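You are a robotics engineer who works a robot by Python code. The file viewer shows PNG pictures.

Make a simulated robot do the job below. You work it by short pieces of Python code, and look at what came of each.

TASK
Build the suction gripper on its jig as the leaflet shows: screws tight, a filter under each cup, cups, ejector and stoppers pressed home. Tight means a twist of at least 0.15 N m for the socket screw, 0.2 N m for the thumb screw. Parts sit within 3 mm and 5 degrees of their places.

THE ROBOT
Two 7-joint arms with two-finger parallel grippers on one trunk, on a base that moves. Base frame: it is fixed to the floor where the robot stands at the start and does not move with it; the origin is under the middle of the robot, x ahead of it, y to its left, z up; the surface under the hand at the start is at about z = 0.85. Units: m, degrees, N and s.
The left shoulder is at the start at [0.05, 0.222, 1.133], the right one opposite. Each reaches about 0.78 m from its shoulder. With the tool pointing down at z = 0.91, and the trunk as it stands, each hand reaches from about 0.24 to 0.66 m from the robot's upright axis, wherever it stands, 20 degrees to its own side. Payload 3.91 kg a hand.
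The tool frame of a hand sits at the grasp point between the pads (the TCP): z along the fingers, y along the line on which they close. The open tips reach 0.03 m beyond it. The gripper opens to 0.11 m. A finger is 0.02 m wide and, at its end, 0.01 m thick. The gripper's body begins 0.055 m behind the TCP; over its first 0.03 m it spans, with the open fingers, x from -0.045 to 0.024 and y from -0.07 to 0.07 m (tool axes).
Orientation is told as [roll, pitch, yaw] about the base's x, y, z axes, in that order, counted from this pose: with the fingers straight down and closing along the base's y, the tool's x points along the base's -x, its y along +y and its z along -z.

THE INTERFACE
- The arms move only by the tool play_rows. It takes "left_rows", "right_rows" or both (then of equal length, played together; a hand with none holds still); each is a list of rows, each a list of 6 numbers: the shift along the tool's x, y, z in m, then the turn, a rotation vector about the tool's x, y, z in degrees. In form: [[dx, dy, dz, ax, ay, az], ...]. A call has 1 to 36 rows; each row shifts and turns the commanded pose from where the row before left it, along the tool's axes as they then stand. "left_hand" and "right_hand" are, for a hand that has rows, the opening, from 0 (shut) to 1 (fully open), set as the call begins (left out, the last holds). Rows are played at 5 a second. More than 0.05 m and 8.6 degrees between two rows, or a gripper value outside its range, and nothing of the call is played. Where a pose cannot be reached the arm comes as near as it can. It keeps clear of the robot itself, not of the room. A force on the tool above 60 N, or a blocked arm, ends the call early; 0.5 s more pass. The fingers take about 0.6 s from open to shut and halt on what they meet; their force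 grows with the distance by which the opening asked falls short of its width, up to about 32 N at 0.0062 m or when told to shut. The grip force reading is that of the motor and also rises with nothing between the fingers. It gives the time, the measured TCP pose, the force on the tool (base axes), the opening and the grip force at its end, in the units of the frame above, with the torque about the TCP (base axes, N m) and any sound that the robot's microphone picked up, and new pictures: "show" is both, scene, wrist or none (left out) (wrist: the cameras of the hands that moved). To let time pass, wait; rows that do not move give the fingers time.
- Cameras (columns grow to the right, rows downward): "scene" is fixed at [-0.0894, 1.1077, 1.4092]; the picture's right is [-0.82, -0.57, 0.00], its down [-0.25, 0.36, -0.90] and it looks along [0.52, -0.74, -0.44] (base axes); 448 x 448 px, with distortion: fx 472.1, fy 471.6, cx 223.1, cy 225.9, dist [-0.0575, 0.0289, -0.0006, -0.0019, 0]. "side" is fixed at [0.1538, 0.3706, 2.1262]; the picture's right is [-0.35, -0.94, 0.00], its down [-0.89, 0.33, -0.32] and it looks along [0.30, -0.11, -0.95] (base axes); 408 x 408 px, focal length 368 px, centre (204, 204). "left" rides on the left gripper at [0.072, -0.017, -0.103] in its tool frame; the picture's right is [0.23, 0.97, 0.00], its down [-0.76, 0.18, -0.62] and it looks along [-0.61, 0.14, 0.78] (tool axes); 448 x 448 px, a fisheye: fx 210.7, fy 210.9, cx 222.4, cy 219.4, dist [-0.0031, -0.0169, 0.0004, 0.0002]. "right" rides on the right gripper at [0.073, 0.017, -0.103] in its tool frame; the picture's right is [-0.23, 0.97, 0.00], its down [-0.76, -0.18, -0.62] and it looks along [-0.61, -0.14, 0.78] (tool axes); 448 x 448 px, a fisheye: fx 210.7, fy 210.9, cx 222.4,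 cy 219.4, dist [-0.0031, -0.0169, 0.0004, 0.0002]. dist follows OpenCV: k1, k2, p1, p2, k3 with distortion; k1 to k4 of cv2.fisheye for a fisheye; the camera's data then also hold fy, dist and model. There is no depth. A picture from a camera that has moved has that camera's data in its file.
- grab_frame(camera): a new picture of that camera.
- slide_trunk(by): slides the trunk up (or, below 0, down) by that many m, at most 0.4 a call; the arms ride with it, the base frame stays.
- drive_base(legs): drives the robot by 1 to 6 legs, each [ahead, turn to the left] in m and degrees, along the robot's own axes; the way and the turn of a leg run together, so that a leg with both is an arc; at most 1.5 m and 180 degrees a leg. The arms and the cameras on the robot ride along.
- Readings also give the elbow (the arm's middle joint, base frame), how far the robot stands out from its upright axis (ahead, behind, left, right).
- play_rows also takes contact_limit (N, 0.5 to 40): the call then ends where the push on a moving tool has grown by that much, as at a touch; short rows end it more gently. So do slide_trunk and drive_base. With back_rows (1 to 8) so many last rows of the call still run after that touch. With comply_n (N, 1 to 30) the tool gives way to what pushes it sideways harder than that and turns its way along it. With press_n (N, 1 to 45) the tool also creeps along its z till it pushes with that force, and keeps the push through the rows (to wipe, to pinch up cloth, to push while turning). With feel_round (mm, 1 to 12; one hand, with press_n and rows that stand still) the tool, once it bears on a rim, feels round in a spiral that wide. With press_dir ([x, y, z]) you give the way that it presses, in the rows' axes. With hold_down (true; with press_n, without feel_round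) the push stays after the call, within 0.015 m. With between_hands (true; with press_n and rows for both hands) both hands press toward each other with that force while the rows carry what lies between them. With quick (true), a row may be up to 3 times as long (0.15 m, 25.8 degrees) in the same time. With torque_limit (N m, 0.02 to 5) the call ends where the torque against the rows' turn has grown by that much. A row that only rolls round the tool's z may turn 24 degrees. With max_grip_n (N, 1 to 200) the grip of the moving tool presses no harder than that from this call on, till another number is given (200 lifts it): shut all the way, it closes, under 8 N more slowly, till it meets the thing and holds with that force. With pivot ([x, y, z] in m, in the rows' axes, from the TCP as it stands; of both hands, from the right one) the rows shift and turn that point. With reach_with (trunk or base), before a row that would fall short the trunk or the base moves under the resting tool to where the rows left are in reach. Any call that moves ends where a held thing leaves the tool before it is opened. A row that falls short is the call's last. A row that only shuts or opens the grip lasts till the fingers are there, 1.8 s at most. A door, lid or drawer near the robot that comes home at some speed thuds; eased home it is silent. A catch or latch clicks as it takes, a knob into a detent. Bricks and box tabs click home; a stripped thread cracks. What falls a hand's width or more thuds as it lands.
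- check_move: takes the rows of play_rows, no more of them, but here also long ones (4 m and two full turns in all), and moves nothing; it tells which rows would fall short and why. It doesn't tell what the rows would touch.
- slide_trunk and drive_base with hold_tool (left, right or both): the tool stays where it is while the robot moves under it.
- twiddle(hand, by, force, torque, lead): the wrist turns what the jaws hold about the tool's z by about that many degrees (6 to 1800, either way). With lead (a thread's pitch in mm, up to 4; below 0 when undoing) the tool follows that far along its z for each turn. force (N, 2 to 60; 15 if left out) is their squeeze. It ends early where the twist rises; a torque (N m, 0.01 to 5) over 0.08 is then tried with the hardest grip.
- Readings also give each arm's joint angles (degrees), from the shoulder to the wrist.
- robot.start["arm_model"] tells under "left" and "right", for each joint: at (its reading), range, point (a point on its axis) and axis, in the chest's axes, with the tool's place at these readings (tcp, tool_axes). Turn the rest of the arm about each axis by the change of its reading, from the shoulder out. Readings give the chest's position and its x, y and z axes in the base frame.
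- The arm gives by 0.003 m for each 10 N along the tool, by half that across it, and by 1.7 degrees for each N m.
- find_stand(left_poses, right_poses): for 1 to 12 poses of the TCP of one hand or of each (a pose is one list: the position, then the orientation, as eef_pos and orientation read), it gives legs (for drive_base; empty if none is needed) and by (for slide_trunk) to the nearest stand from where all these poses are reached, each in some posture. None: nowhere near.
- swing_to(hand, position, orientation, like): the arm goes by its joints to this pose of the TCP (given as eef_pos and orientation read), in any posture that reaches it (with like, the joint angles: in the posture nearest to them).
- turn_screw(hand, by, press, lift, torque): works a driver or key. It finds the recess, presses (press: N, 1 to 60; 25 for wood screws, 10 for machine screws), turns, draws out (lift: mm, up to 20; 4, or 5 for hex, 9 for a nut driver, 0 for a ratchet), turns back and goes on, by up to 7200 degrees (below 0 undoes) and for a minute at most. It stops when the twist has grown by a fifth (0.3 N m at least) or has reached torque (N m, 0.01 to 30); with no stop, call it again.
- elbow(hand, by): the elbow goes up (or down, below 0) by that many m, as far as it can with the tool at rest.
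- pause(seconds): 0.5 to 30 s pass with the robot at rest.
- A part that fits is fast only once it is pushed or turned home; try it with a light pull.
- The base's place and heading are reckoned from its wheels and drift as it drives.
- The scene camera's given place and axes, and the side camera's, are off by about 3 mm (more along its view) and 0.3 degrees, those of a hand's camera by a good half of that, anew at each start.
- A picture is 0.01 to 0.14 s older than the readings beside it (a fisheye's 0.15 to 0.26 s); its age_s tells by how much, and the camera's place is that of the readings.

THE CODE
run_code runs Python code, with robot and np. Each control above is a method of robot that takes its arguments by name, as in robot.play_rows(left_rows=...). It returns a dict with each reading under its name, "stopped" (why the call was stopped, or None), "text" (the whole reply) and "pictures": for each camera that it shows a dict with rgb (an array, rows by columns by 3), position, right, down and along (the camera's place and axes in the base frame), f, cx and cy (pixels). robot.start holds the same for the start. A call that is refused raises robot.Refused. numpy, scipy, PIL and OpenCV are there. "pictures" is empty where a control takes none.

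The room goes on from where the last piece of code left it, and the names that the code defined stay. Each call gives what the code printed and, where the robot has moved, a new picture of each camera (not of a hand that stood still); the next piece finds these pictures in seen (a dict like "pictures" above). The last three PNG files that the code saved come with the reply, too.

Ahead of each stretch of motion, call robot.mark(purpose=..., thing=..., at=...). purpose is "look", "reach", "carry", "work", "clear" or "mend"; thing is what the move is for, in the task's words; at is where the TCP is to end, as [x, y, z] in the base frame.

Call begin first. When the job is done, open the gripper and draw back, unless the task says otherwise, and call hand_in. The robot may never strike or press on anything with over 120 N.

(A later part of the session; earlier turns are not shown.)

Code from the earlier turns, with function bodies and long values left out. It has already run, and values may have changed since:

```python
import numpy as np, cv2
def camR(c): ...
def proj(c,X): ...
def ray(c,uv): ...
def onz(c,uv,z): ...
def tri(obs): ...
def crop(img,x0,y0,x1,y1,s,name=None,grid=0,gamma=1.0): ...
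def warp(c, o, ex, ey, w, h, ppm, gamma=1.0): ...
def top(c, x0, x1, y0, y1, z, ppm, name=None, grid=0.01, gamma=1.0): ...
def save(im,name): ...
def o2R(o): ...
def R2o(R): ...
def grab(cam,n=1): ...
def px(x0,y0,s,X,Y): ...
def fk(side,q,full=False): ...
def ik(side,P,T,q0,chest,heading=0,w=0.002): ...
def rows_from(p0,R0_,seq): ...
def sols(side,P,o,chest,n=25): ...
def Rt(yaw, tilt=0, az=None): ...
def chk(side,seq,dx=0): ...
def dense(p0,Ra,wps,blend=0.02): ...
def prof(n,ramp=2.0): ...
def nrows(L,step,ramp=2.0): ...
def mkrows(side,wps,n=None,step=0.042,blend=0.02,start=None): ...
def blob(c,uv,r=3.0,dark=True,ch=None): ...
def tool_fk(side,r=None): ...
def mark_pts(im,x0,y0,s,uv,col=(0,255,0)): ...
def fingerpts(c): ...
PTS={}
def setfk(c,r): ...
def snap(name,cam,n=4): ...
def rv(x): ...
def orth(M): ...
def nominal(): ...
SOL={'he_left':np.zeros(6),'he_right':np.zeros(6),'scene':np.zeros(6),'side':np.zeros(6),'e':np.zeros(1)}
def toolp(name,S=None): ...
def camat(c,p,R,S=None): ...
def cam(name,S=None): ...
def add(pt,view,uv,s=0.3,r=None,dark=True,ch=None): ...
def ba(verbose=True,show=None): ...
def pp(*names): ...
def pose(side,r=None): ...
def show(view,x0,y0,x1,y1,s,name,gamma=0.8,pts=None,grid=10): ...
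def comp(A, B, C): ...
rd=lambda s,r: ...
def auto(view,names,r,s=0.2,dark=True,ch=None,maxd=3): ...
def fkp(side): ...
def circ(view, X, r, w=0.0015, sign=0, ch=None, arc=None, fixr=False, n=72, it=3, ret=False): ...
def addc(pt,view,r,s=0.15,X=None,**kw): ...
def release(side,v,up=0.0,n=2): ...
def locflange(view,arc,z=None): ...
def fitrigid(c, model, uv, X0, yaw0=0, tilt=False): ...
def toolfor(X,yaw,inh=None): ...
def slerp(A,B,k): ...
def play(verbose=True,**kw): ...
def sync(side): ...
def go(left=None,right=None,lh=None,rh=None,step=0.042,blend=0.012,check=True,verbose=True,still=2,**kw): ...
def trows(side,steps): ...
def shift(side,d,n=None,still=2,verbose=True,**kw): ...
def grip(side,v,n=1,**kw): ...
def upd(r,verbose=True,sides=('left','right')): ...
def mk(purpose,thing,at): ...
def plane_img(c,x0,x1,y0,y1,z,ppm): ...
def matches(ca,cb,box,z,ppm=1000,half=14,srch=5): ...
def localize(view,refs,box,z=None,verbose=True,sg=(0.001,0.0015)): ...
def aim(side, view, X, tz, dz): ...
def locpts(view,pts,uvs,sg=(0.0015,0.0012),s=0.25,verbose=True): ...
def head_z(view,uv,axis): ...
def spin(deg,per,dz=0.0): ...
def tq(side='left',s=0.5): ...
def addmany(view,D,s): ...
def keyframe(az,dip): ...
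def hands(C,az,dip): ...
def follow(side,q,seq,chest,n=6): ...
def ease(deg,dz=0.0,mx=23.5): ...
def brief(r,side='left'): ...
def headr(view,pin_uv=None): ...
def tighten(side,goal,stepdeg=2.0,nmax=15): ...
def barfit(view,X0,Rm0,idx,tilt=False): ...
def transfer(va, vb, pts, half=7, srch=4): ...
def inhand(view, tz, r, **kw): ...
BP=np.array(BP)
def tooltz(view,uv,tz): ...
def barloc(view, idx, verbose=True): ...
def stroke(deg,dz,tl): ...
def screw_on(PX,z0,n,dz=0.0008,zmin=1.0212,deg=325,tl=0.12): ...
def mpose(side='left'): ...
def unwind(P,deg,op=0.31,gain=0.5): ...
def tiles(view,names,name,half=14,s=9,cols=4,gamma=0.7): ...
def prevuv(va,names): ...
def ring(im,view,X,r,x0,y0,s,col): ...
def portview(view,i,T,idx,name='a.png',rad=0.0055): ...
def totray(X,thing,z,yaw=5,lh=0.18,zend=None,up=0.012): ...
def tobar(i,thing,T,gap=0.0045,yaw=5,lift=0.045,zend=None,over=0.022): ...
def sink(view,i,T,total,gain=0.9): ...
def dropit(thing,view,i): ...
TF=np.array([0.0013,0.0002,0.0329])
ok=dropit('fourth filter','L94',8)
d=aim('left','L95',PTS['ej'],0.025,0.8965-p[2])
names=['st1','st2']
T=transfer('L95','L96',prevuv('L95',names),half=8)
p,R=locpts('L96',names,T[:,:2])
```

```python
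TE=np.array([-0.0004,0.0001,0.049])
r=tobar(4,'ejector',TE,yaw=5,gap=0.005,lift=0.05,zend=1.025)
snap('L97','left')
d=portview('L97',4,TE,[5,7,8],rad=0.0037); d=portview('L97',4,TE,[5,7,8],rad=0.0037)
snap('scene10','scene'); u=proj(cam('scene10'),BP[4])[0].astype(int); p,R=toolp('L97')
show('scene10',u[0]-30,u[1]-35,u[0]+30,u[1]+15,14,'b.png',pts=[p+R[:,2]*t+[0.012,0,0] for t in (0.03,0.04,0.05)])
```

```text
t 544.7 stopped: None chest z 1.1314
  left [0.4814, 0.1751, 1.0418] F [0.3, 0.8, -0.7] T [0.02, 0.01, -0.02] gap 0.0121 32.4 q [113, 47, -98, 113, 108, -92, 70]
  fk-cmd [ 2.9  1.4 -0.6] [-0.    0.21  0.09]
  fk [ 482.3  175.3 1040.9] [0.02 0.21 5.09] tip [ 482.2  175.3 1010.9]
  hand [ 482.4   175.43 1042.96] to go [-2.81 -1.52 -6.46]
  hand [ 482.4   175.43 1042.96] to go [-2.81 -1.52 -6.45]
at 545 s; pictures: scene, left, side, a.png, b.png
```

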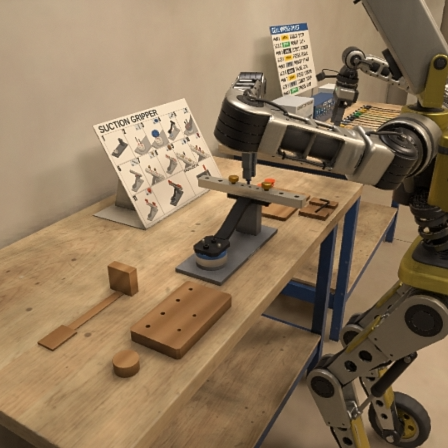

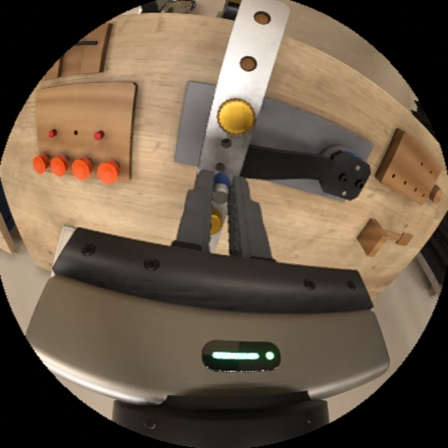

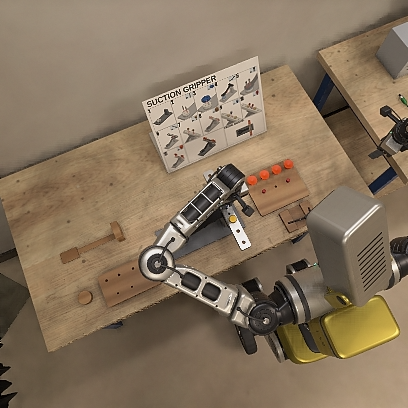

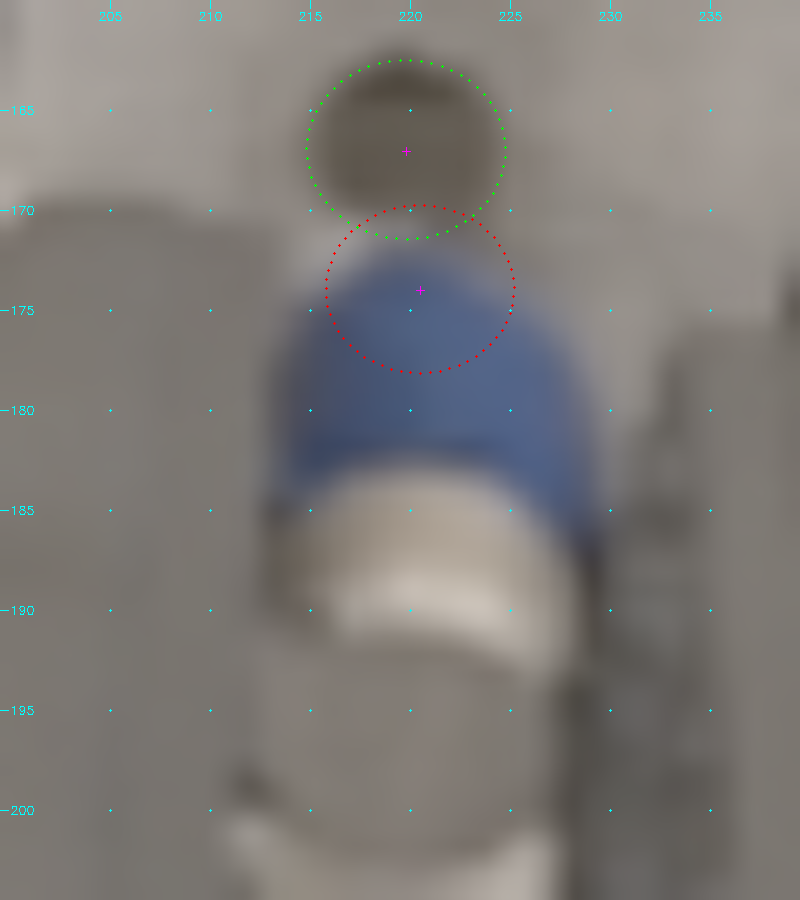

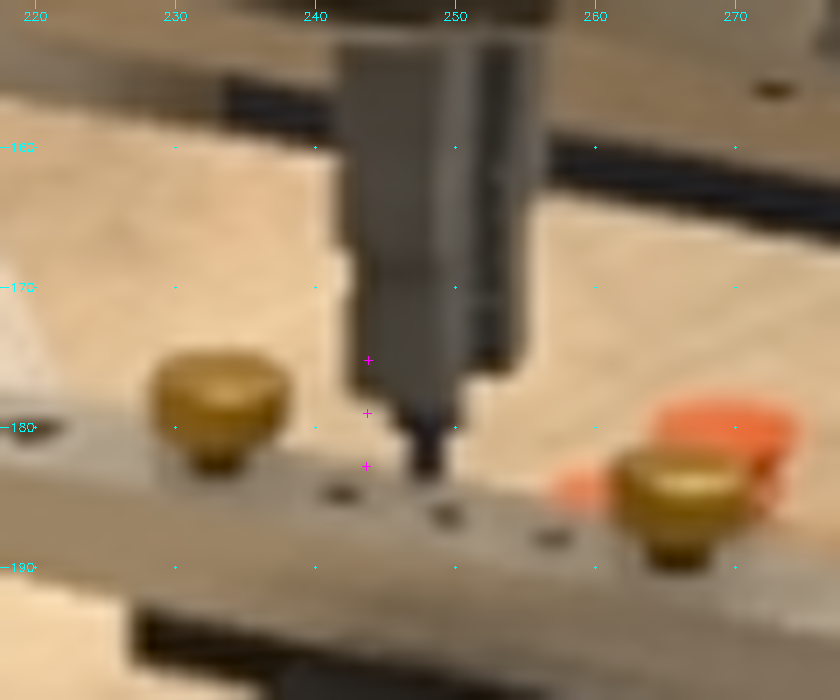

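```python
r=shift('left',[-0.0028*0.8,-0.0015*0.8,-0.0045],n=3,still=2,contact_limit=3)
snap('L98','left'); SOL['v_L98']=SOL['v_L97'].copy()
d=portview('L98',4,TE,[5,7,8],rad=0.0036); d=portview('L98',4,TE,[5,7,8],rad=0.0036)
print(inhand('L98',0.0372,0.0065,w=0.002,ch=[-1,0,1],arc=[(130,230)],fixr=True,sign=-1), tooltz('L98',(219.6,197),0.0155)*1000)
```

```text
t 546.0 stopped: None chest z 1.1322
  left [0.4779, 0.1741, 1.0383] F [0.2, 0.3, 0.0] T [-0.01, -0.02, -0.03] gap 0.0121 31.8 q [114, 47, -100, 114, 108, -91, 70]
  fk-cmd [-1.3  0.3  0.4] [-0.    0.06  0.03]
  fk [ 477.7  173.8 1037.1] [0.01 0.12 5.06] tip [ 477.6  173.8 1007.1]
  hand [ 478.67  173.77 1038.11] to go [ 0.84  0.14 -1.61]
  hand [ 478.67  173.77 1038.11] to go [ 0.84  0.14 -1.61]
(array([-2.50351706e-05, -4.99172100e-04,  3.71998694e-02]), 0.0065, 0.13960201178032627) [-0.56127298 -0.32082681 15.5       ]
at 546 s; pictures: scene, left, side, a.png
```

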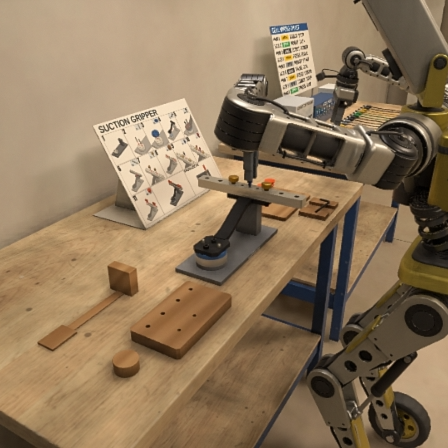

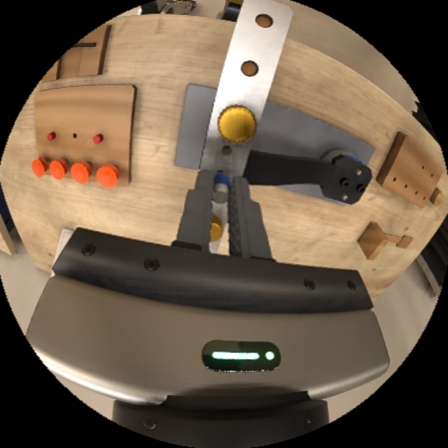

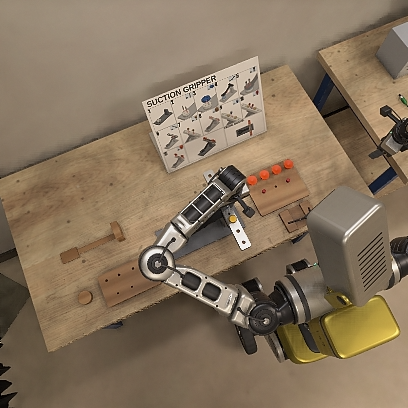

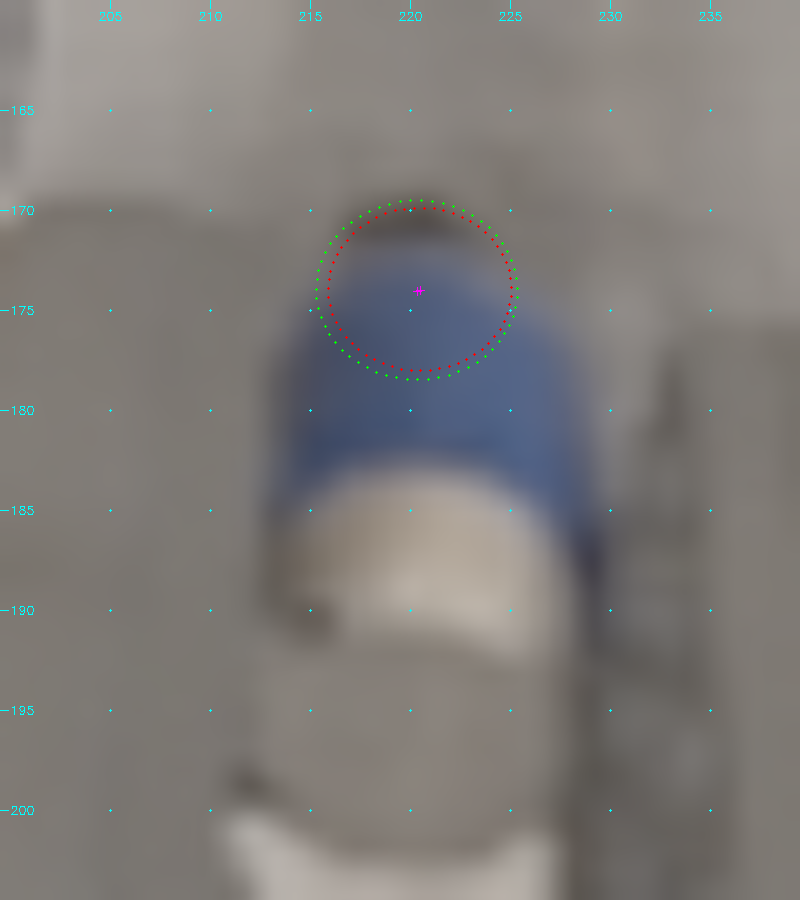

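```python
r=play(left_rows=trows('left',[[0.0006,0.0003,-0.0005],[0.0003,0.0002,-0.001]]+[[0,0,-0.0015]]*3+[[0,0,-0.002]]*4+[[0,0,0]]),contact_limit=4)
snap('L99','left'); SOL['v_L99']=SOL['v_L98'].copy()
TE=np.array([-0.0002,-0.0003,0.047])
d=portview('L99',4,TE,[5,7,8],rad=0.0036)
```

```text
t 548.6 stopped: stopped in row 10 (left hand): the force on the tool changed by as much as was asked; the commanded pose now lies on the row's line, as far along as the tool got chest z 1.132
  left [0.4783, 0.1746, 1.0255] F [-1.4, 0.3, -1.8] T [0.02, 0.05, 0.03] gap 0.0121 31.4 q [113, 47, -100, 115, 107, -90, 71]
  > heard: snap
  fk-cmd [0. 0. 0.] [-0.02  0.08  0.07]
  fk [ 477.7  174.5 1025.2] [-0.    0.16  5.11] tip [477.6 174.5 995.2]
  hand [ 478.74  173.96 1026.27] to go [0.96 0.38 8.23]
at 549 s; pictures: scene, left, side, a.png
```

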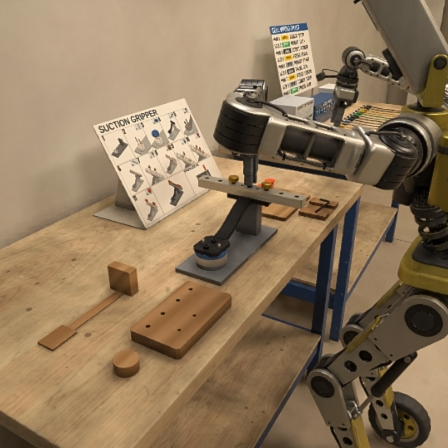

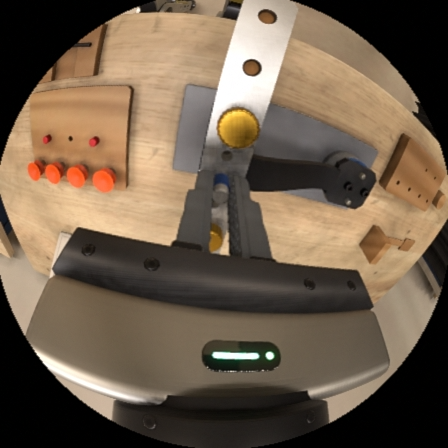

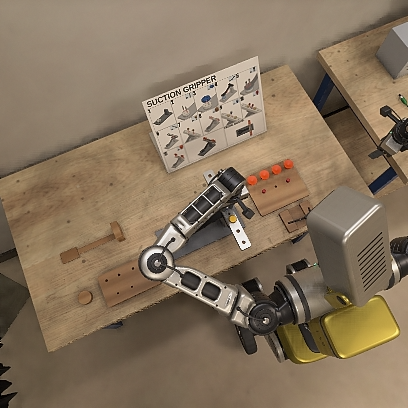

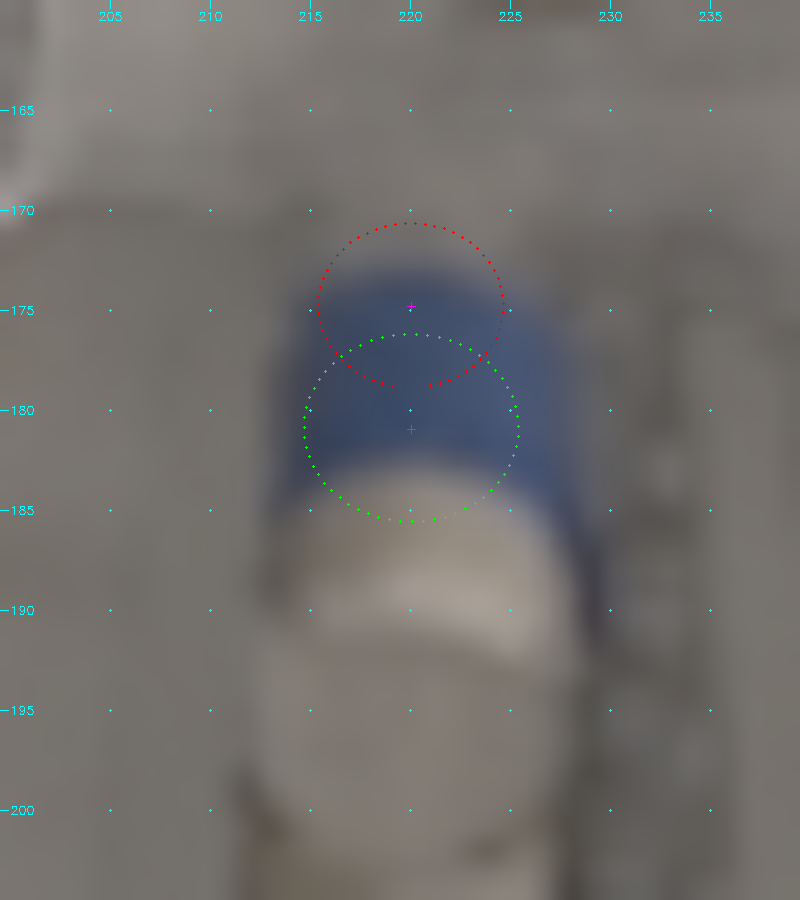

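```python
def presshome(thing,N=14,rows=5,pull=3.0):
    p,R=pose('left'); mk('work',thing,p)
    r=play(True,left_rows=[[0.]*6]*rows,press_n=N); print('  mean',r.get('left_mean force'))
    return r
def pulltest(lim=3.0,n=8,step=0.0008,f0=0.0):
    r=play(True,left_rows=trows('left',[[0,0,step]]*n+[[0,0,0]]),contact_limit=lim); return r
r=presshome('ejector')
snap('L100','left'); SOL['v_L100']=SOL['v_L99'].copy()
d=portview('L100',4,TE,[5,7,8],rad=0.0036)
```

```text
t 549.7 stopped: None chest z 1.1317
  left [0.4771, 0.1729, 1.0241] F [-1.9, 1.8, 10.6] T [0.05, 0.06, -0.02] gap 0.0126 32.3 q [112, 47, -100, 115, 106, -89, 71]
  fk-cmd [0. 0. 0.] [ 0.03 -0.21  0.04]
  fk [ 479.7  172.7 1023.3] [ 0.02 -0.11  5.1 ] tip [479.7 172.7 993.3]
  mean [-4.01, 2.53, 11.96]
  hand [ 478.83  173.8  1025.19] to go [0.66 0.5  9.31]
at 550 s; pictures: scene, side, a.png
```

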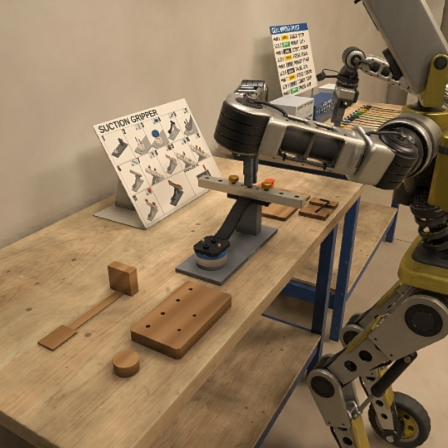

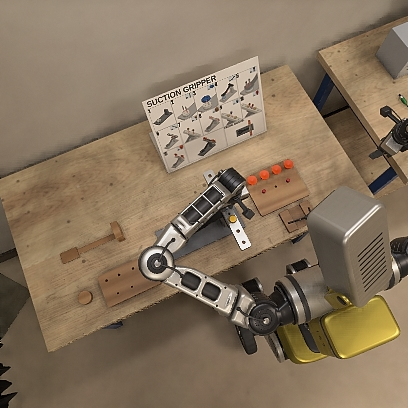

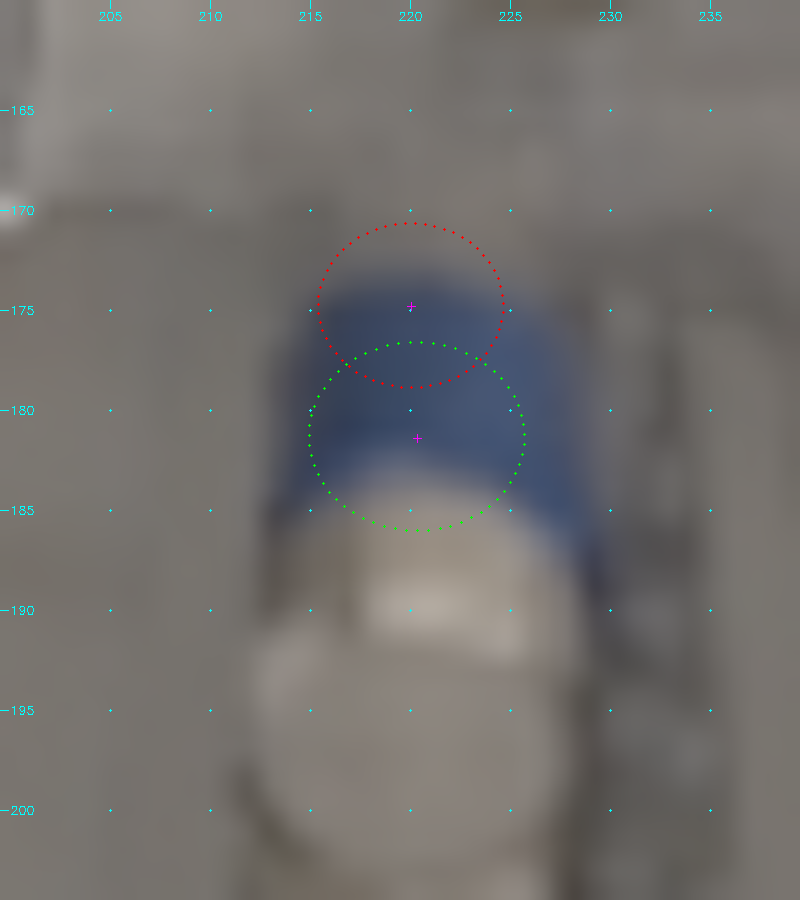

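```python
def pullcheck(goal=3.0,nmax=8,step=0.001):
    z0=mpose()[0][2]
    r=play(False,left_rows=[[0.]*6]); f=r['left_wrist_force'][2]; print('   start Fz',f)
    for i in range(nmax):
        s=float(np.clip((f+goal+0.3)*0.0002,0.0006,0.003))
        r=play(False,left_rows=trows('left',[[0,0,s]])); f=r['left_wrist_force'][2]
        print('   up %.1f'%(s*1000),'F',r['left_wrist_force'],'dz %.1f'%((mpose()[0][2]-z0)*1000),[l for l in r['text'].split('\n') if 'heard' in l],r['stopped'])
        if f<-goal: return True
        if mpose()[0][2]-z0>0.005: return False
    return False
print(pullcheck())
snap('L101','left'); SOL['v_L101']=SOL['v_L100'].copy()
d=portview('L101',4,TE,[5,7,8],rad=0.0036)
```

```text
start Fz 13.6
   up 3.0 F [-2.1, 2.1, 8.2] dz 0.1 [] None
   up 2.3 F [-1.9, 1.1, 4.0] dz 0.0 [] None
   up 1.5 F [-1.1, 0.3, -1.9] dz 0.5 [] None
   up 0.6 F [-2.6, -1.0, 0.5] dz 0.6 [] None
   up 0.8 F [-2.2, -2.1, -2.6] dz 0.9 [] None
   up 0.6 F [-0.9, -2.2, -4.1] dz 0.5 [] None
True
  hand [ 478.92  173.79 1024.28] to go [ 0.9   0.56 10.22]
at 552 s; pictures: scene, side, a.png
```

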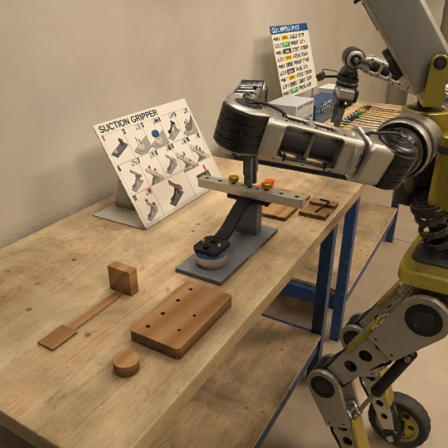

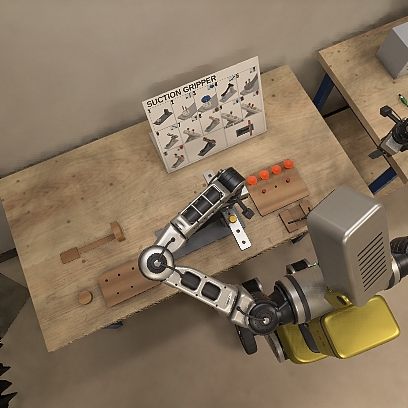

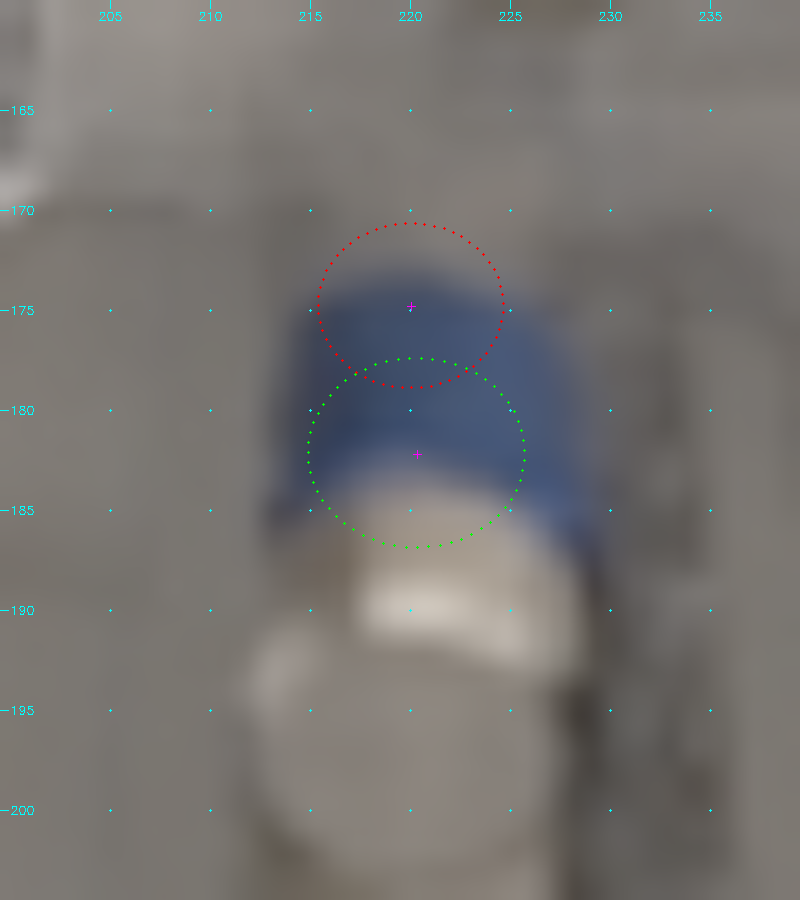

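```python
def letgo(thing,op,up):
    p,R=pose('left'); mk('clear',thing,p+[0,0,up])
    r=play(False,left_rows=[[0.]*6],left_hand=op); sync('left')
    r=shift('left',[0,0,up*0.7],n=2,still=0,verbose=False)
letgo('ejector',0.22,0.025)
r=totray(PTS['st1']-[0.001,0.001,0],'first stopper',0.913,yaw=5,zend=0.8955,up=0.014,lh=0.22); print(r['left_elbow'])
snap('L102','left'); tiles('L102',['st1','st2','c2','c3'],'a.png',cols=4,s=7,half=20)
snap('scene11','scene'); u=proj(cam('scene11'),BP[4])[0].astype(int)
show('scene11',u[0]-30,u[1]-30,u[0]+30,u[1]+15,14,'b.png',pts=[BP[4]+[0,0,t] for t in (0,0.0215)])
```

```text
t 556.3 stopped: None chest z 1.1336
  left [0.5216, -0.002, 0.912] F [0.6, -0.6, 0.7] T [-0.01, 0.02, -0.02] gap 0.0244 0.1 q [97, 12, -105, 90, 98, -77, 81]
  fk-cmd [-1.8 -1.3 -0.9] [0.02 0.09 0.01]
  fk [522.   -1.9 912.1] [0.03 0.08 5.01] tip [521.9  -1.9 882.1]
[0.436, 0.264, 1.1675]
at 556 s; pictures: scene, left, side, a.png, b.png
```

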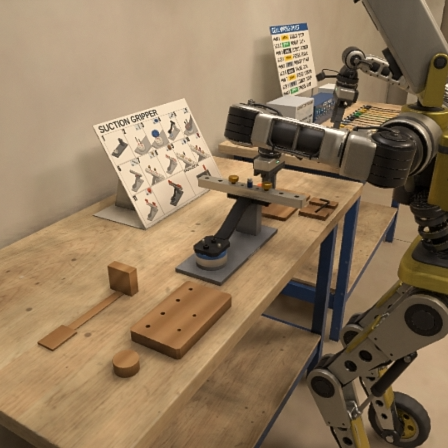

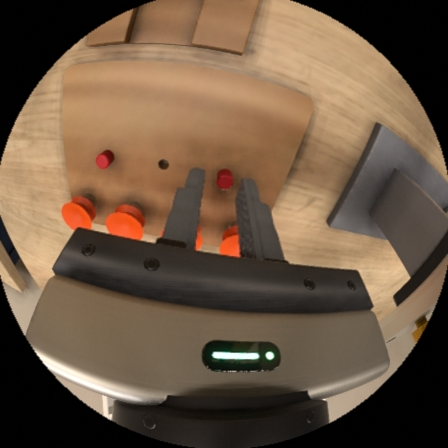

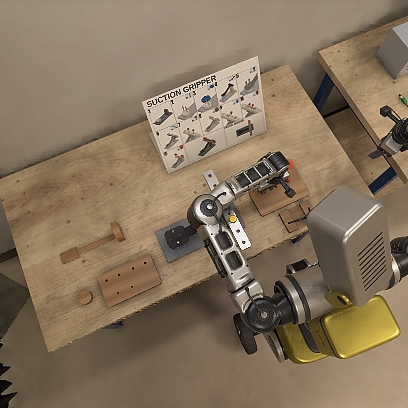

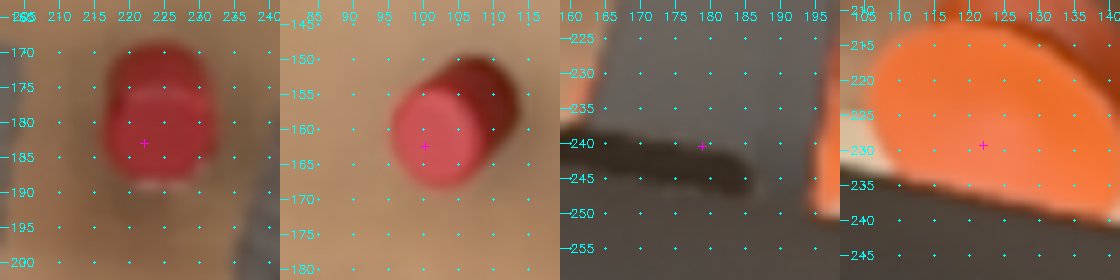

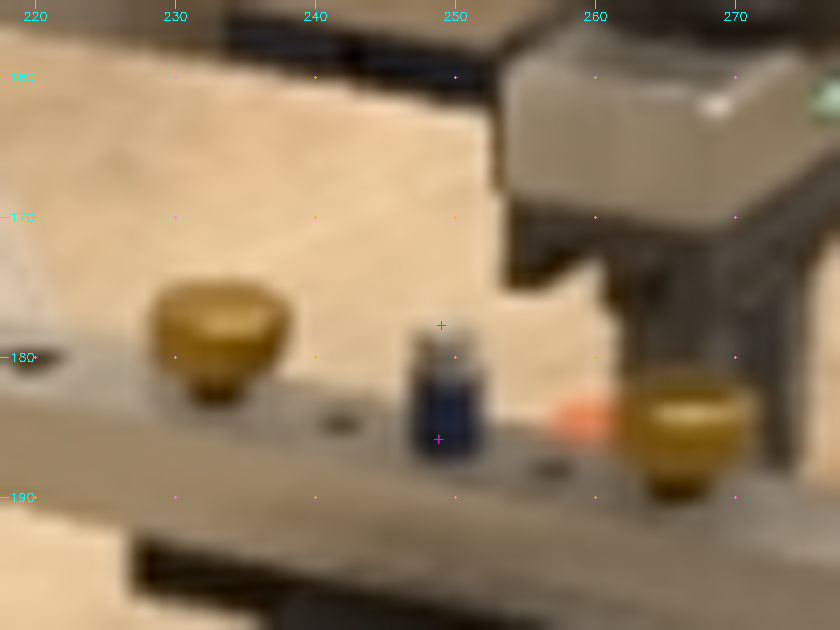

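```python
X,r1,e=circ('L102',np.r_[PTS['ej'][:2],0.8612],0.004,w=0.002,sign=1); print('ej hole',X*1000,r1*1000,e); uh=proj(cam('L102'),X)[0]
p,R=locpts('L102',['st1','st2'],[(224.3,182.2),(101.9,161.5)])
print('hole xy at z', [(z,(onz(cam('L102'),uh,z)[0]*1000).round(1)) for z in (0.860,0.862)], PTS['ej']*1000)
d=aim('left','L102',PTS['st1'],0.025,0.8950-p[2]); print(p*1000,d*1000)
r=shift('left',[d[0]*0.8,d[1]*0.8,d[2]],n=4,still=2,contact_limit=4)
snap('L103','left'); SOL['v_L103']=SOL['v_L102'].copy(); names=['st1','st2']
T=transfer('L102','L103',prevuv('L102',names),half=8); print(T.round(2))
p,R=locpts('L103',names,T[:,:2]); print(p*1000, R.T@(PTS['st1']-p)*1000); PG=p.copy()
show('L103',185,150,255,220,12,'a.png',0.6,pts=['st1'],grid=5)
```

```text
ej hole [527.80838305 -47.87581092 861.2       ] 4.4189839406751386 0.058339903977761925
   L102 d [ 0.91 -1.43  0.33 -0.01 -0.    0.01] res px [-0. -0. -0.  0.]
hole xy at z [(0.86, array([529.5, -49.6, 860. ])), (0.862, array([528.5, -49.2, 862. ]))] [528.83352535 -49.19452971 882.45876361]
[522.89518038  -3.31189164 912.44741926] [  1.91139885   3.6828749  -17.44741926]
t 557.8 stopped: None chest z 1.1306
  left [0.5266, 0.0001, 0.8956] F [0.3, 0.0, -0.1] T [0.02, -0.01, 0.03] gap 0.0244 0.0 q [97, 12, -107, 89, 98, -74, 80]
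  fk-cmd [ 3.7 -1.   0.6] [-0.02  0.14  0.05]
  fk [5.279e+02 6.000e-01 8.956e+02] [0.   0.17 5.05] tip [5.279e+02 6.000e-01 8.656e+02]
[[220.26 187.79   0.63]
 [ 88.03 165.22   0.98]]
   L103 d [-1.71  0.22  0.96 -0.02 -0.    0.02] res px [ 0.1 -0.2 -0.1  0.2]
[5.26226249e+02 8.36921791e-01 8.96601991e+02] [ 1.41971088 -0.32118819 24.38068909]
at 558 s; pictures: scene, left, side, a.png
```

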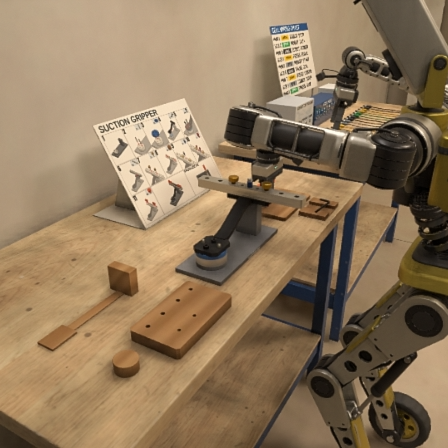

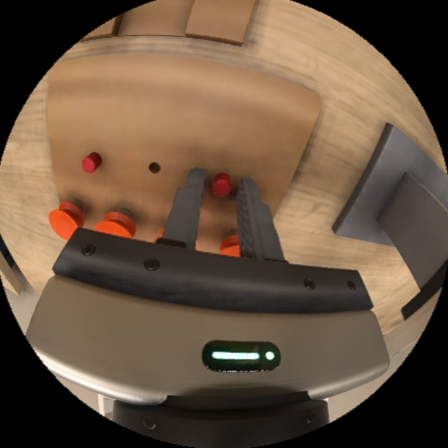

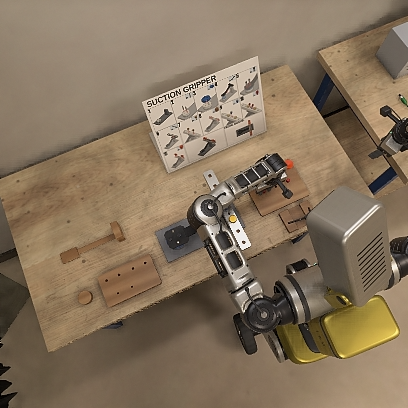

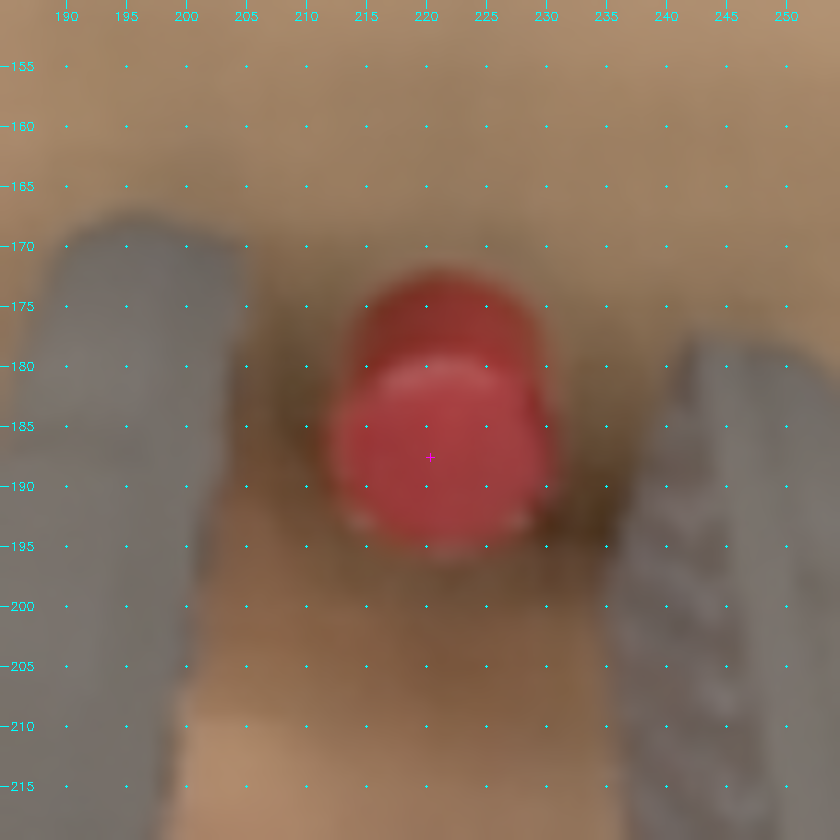

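```python
r=grip('left',0.0,1)
TS=np.array([0.0013,0.0,0.0445])
r=tobar(5,'first stopper',TS,yaw=5,gap=0.004,lift=0.05,zend=1.022,over=0.028)
snap('L104','left')
d=portview('L104',5,TS,[7,8],rad=0.0036); d=portview('L104',5,TS,[5,7,8],rad=0.0036)
snap('scene12','scene'); u=proj(cam('scene12'),BP[5])[0].astype(int); p,R=toolp('L104')
show('scene12',u[0]-30,u[1]-35,u[0]+30,u[1]+15,14,'b.png',pts=[p+R[:,2]*t+[0.012,0,0] for t in (0.03,0.04,0.05)])
print(inhand('L104',0.0344,0.006,w=0.002,ch=[1,-1,0],arc=[(130,230)],fixr=True,sign=-1),inhand('L104',0.0238,0.006,w=0.002,ch=[1,-1,0],arc=[(-50,50)],fixr=True,sign=-1))
```

```text
t 558.4 stopped: None chest z 1.1306
  left [0.5266, 0.0, 0.8956] F [0.3, 0.3, 0.8] T [0.0, 0.01, -0.01] gap 0.0114 32.1 q [97, 12, -107, 89, 98, -74, 80]
  fk-cmd [ 1.5 -0.5  0.2] [-0.01  0.1   0.03]
  fk [5.279e+02 5.000e-01 8.956e+02] [0.   0.17 5.05] tip [5.279e+02 5.000e-01 8.656e+02]
t 561.0 stopped: None chest z 1.1328
  left [0.4601, 0.1724, 1.0365] F [-0.1, 0.6, 0.2] T [0.0, 0.04, -0.01] gap 0.0114 31.6 q [113, 49, -98, 118, 108, -91, 73]
  fk-cmd [-0.8 -0.1  0.2] [0.02 0.23 0.01]
  fk [ 459.3  172.3 1036.2] [0.04 0.23 5.01] tip [ 459.2  172.3 1006.2]
  hand [ 461.18  172.96 1037.09] to go [-0.83 -0.59 -5.09]
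  hand [ 460.72  172.93 1034.92] to go [-0.36 -0.57 -2.93]
(array([ 0.00248911, -0.00030876,  0.03441009]), 0.006, 0.07252028361221033) (array([0.00144294, 0.00059371, 0.02380634]), 0.006, 0.3369495446984818)
at 561 s; pictures: scene, left, side, a.png, b.png
```

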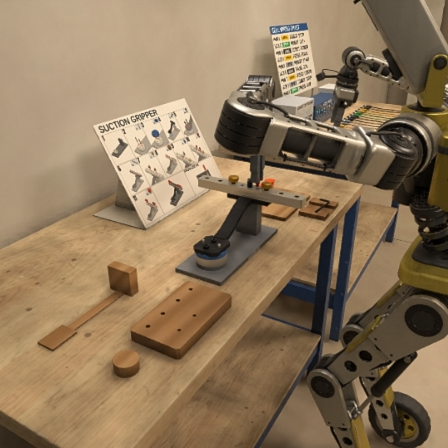

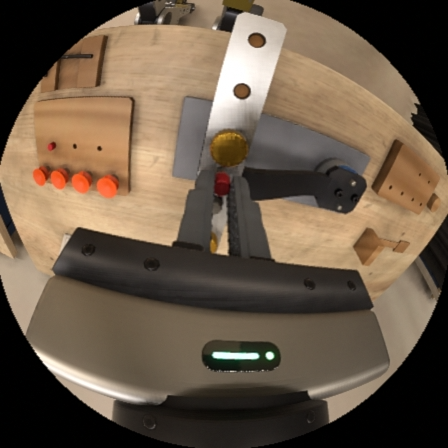

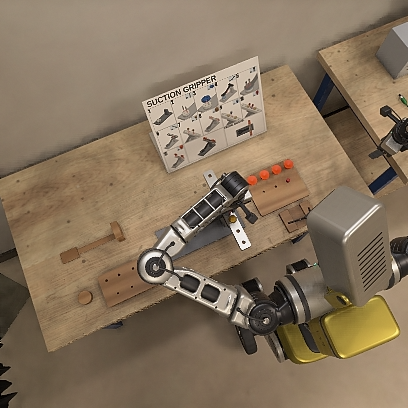

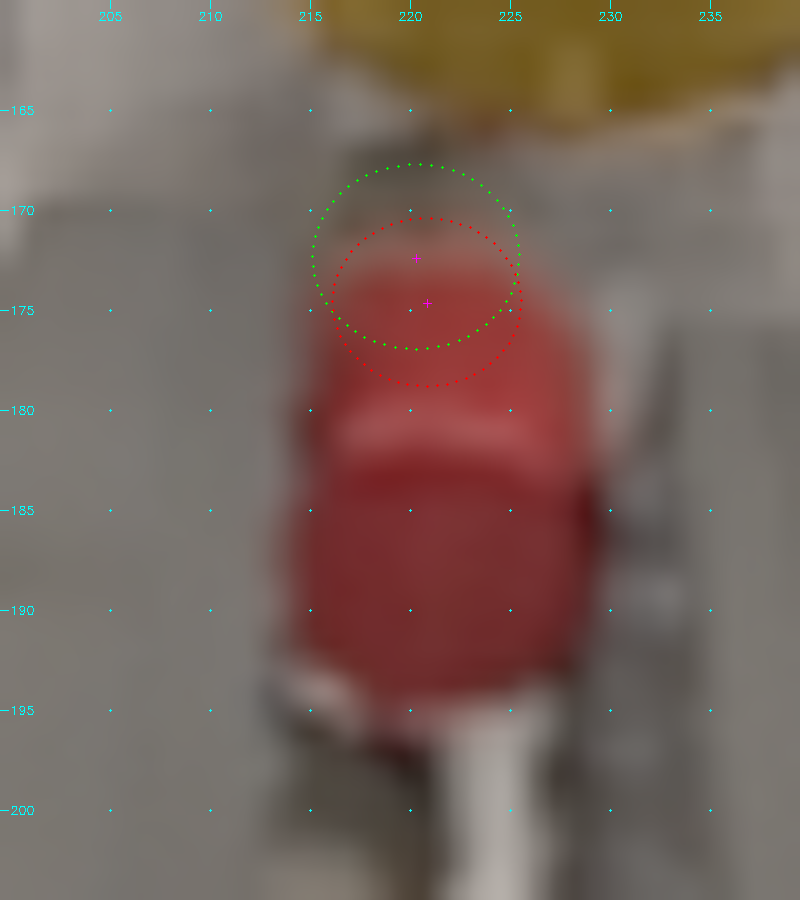

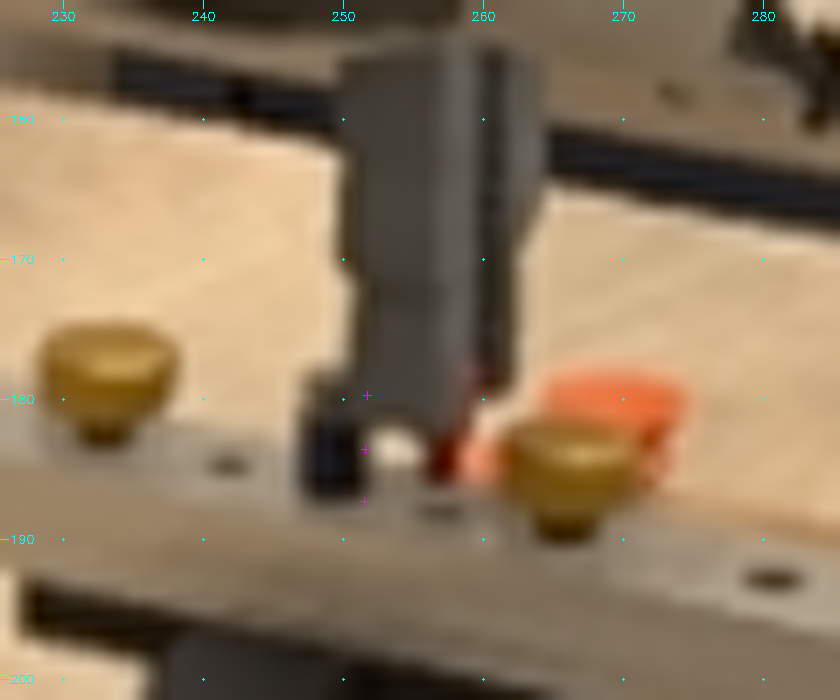

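```python
TS=np.array([0.0018,0.0,0.0445]); barloc('L104',[7,8],False); barloc('L104',[7,8],False)
p,R=toolp('L104'); d=BP[5]-(p+R@TS); print(d*1000)
e=d[:2]*0.8
r=play(left_rows=trows('left',[[e[0]*0.6,e[1]*0.6,-0.002],[e[0]*0.4,e[1]*0.4,-0.002]]+[[0,0,-0.0015]]*3+[[0,0,-0.002]]*4+[[0,0,0]]),contact_limit=4)
snap('L105','left'); SOL['v_L105']=SOL['v_L104'].copy()
d=portview('L105',5,TS,[7,8],rad=0.0036)
```

```text
[-0.32881289 -0.55058575 -5.09536718]
t 563.5 stopped: stopped in row 10 (left hand): the force on the tool changed by as much as was asked; the commanded pose now lies on the row's line, as far along as the tool got chest z 1.1327
  left [0.4607, 0.1722, 1.0208] F [0.3, -0.4, -0.4] T [-0.02, -0.03, 0.03] gap 0.0114 32.0 q [111, 49, -99, 119, 106, -90, 74]
  > heard: snap
  fk-cmd [0. 0. 0.] [-0.1   0.06  0.03]
  fk [ 459.2  171.3 1021.4] [-0.08  0.13  5.04] tip [459.1 171.3 991.4]
  hand [ 461.03  172.14 1022.29] to go [-0.27  0.35  9.7 ]
at 564 s; pictures: scene, left, side, a.png
```

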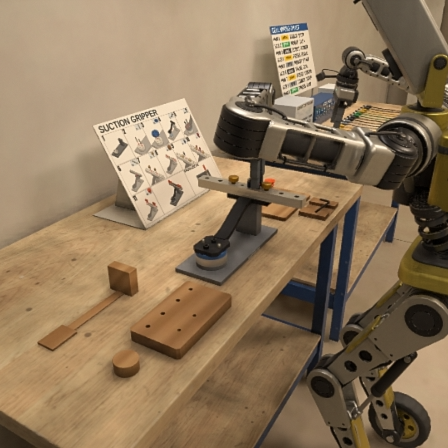

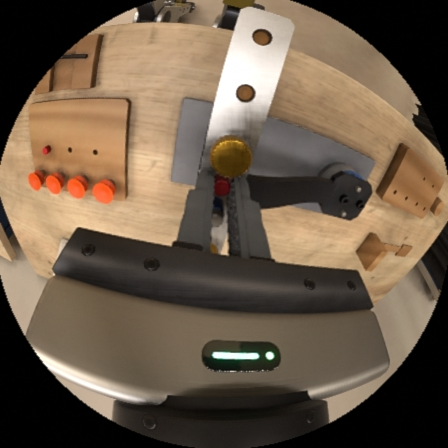

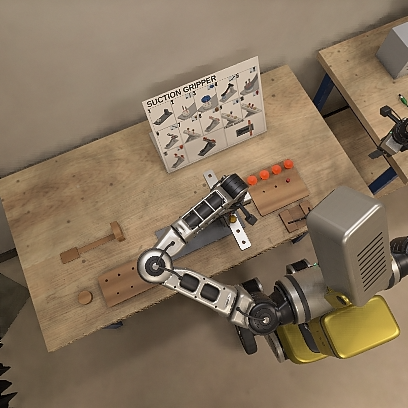

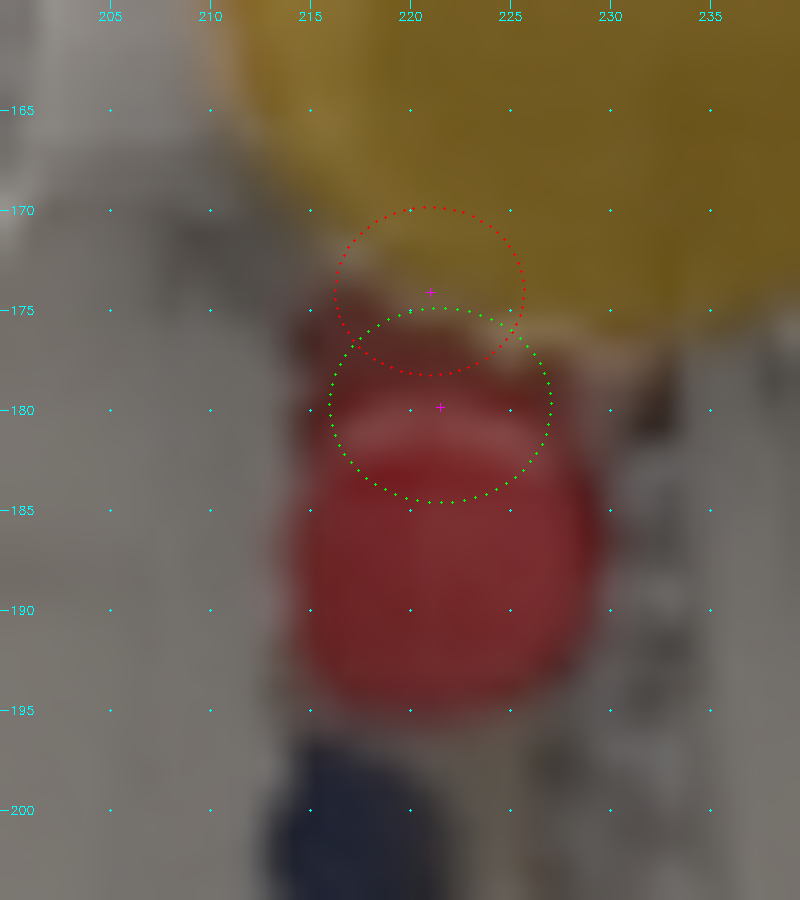

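```python
def seat(thing,N=12,goal=3.0):
    p,R=pose('left'); mk('work',thing,p)
    r=play(False,left_rows=[[0.]*6]*4,press_n=N); f=max(r['left_wrist_force'][2],r['left_mean force'][2]); z0=mpose()[0][2]
    print('   press',r['left_wrist_force'],r['left_mean force'],'z %.1f'%(z0*1000),[l for l in r['text'].split('\n') if 'heard' in l],r['stopped'])
    s=(f+goal+1.0)/2000
    for i in range(4):
        n=3 if s>0.003 else 1
        r=play(False,left_rows=trows('left',[[0,0,s/n]]*n+[[0,0,0]]*2)); f=r['left_mean force'][2]; dz=mpose()[0][2]-z0
        print('   up %.1f'%(s*1000),'F',r['left_mean force'],'dz %.1f'%(dz*1000),[l for l in r['text'].split('\n') if 'heard' in l],r['stopped'])
        if f<-goal+0.5: return True
        if dz>0.004: return False
        s=max((f+goal+0.5)/2000,0.0007)
    return False
ok=seat('first stopper'); print(ok)
if ok:
    letgo('first stopper',0.2,0.028)
    r=totray(PTS['st2']-[0.0,0.0,0],'second stopper',0.913,yaw=5,zend=0.8955,up=0.016,lh=0.22); print(r['left_elbow'])
    snap('L106','left'); tiles('L106',['st2',np.r_[PTS['ej'][:2],0.8615],np.r_[PTS['st1'][:2],0.8615]],'a.png',cols=3,s=9,half=18)
```

```text
press [0.3, 1.5, 12.7] [0.0, 1.76, 11.09] z 1020.5 [] None
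   up 8.3 F [-0.53, 0.92, -3.2] dz 3.6 ['heard: pop'] None
True
t 569.8 stopped: None chest z 1.1315
  left [0.5313, -0.0972, 0.9115] F [-0.3, -0.5, 0.8] T [-0.02, -0.04, 0.02] gap 0.0245 0.1 q [96, -7, -104, 69, 101, -78, 79]
  fk-cmd [-1.5  0.3 -1.7] [-0.09  0.13 -0.03]
  fk [531.6 -98.6 911.3] [-0.08  0.14  4.97] tip [531.5 -98.6 881.3]
[0.4363, 0.1683, 1.1579]
at 570 s; pictures: scene, left, side, a.png
```

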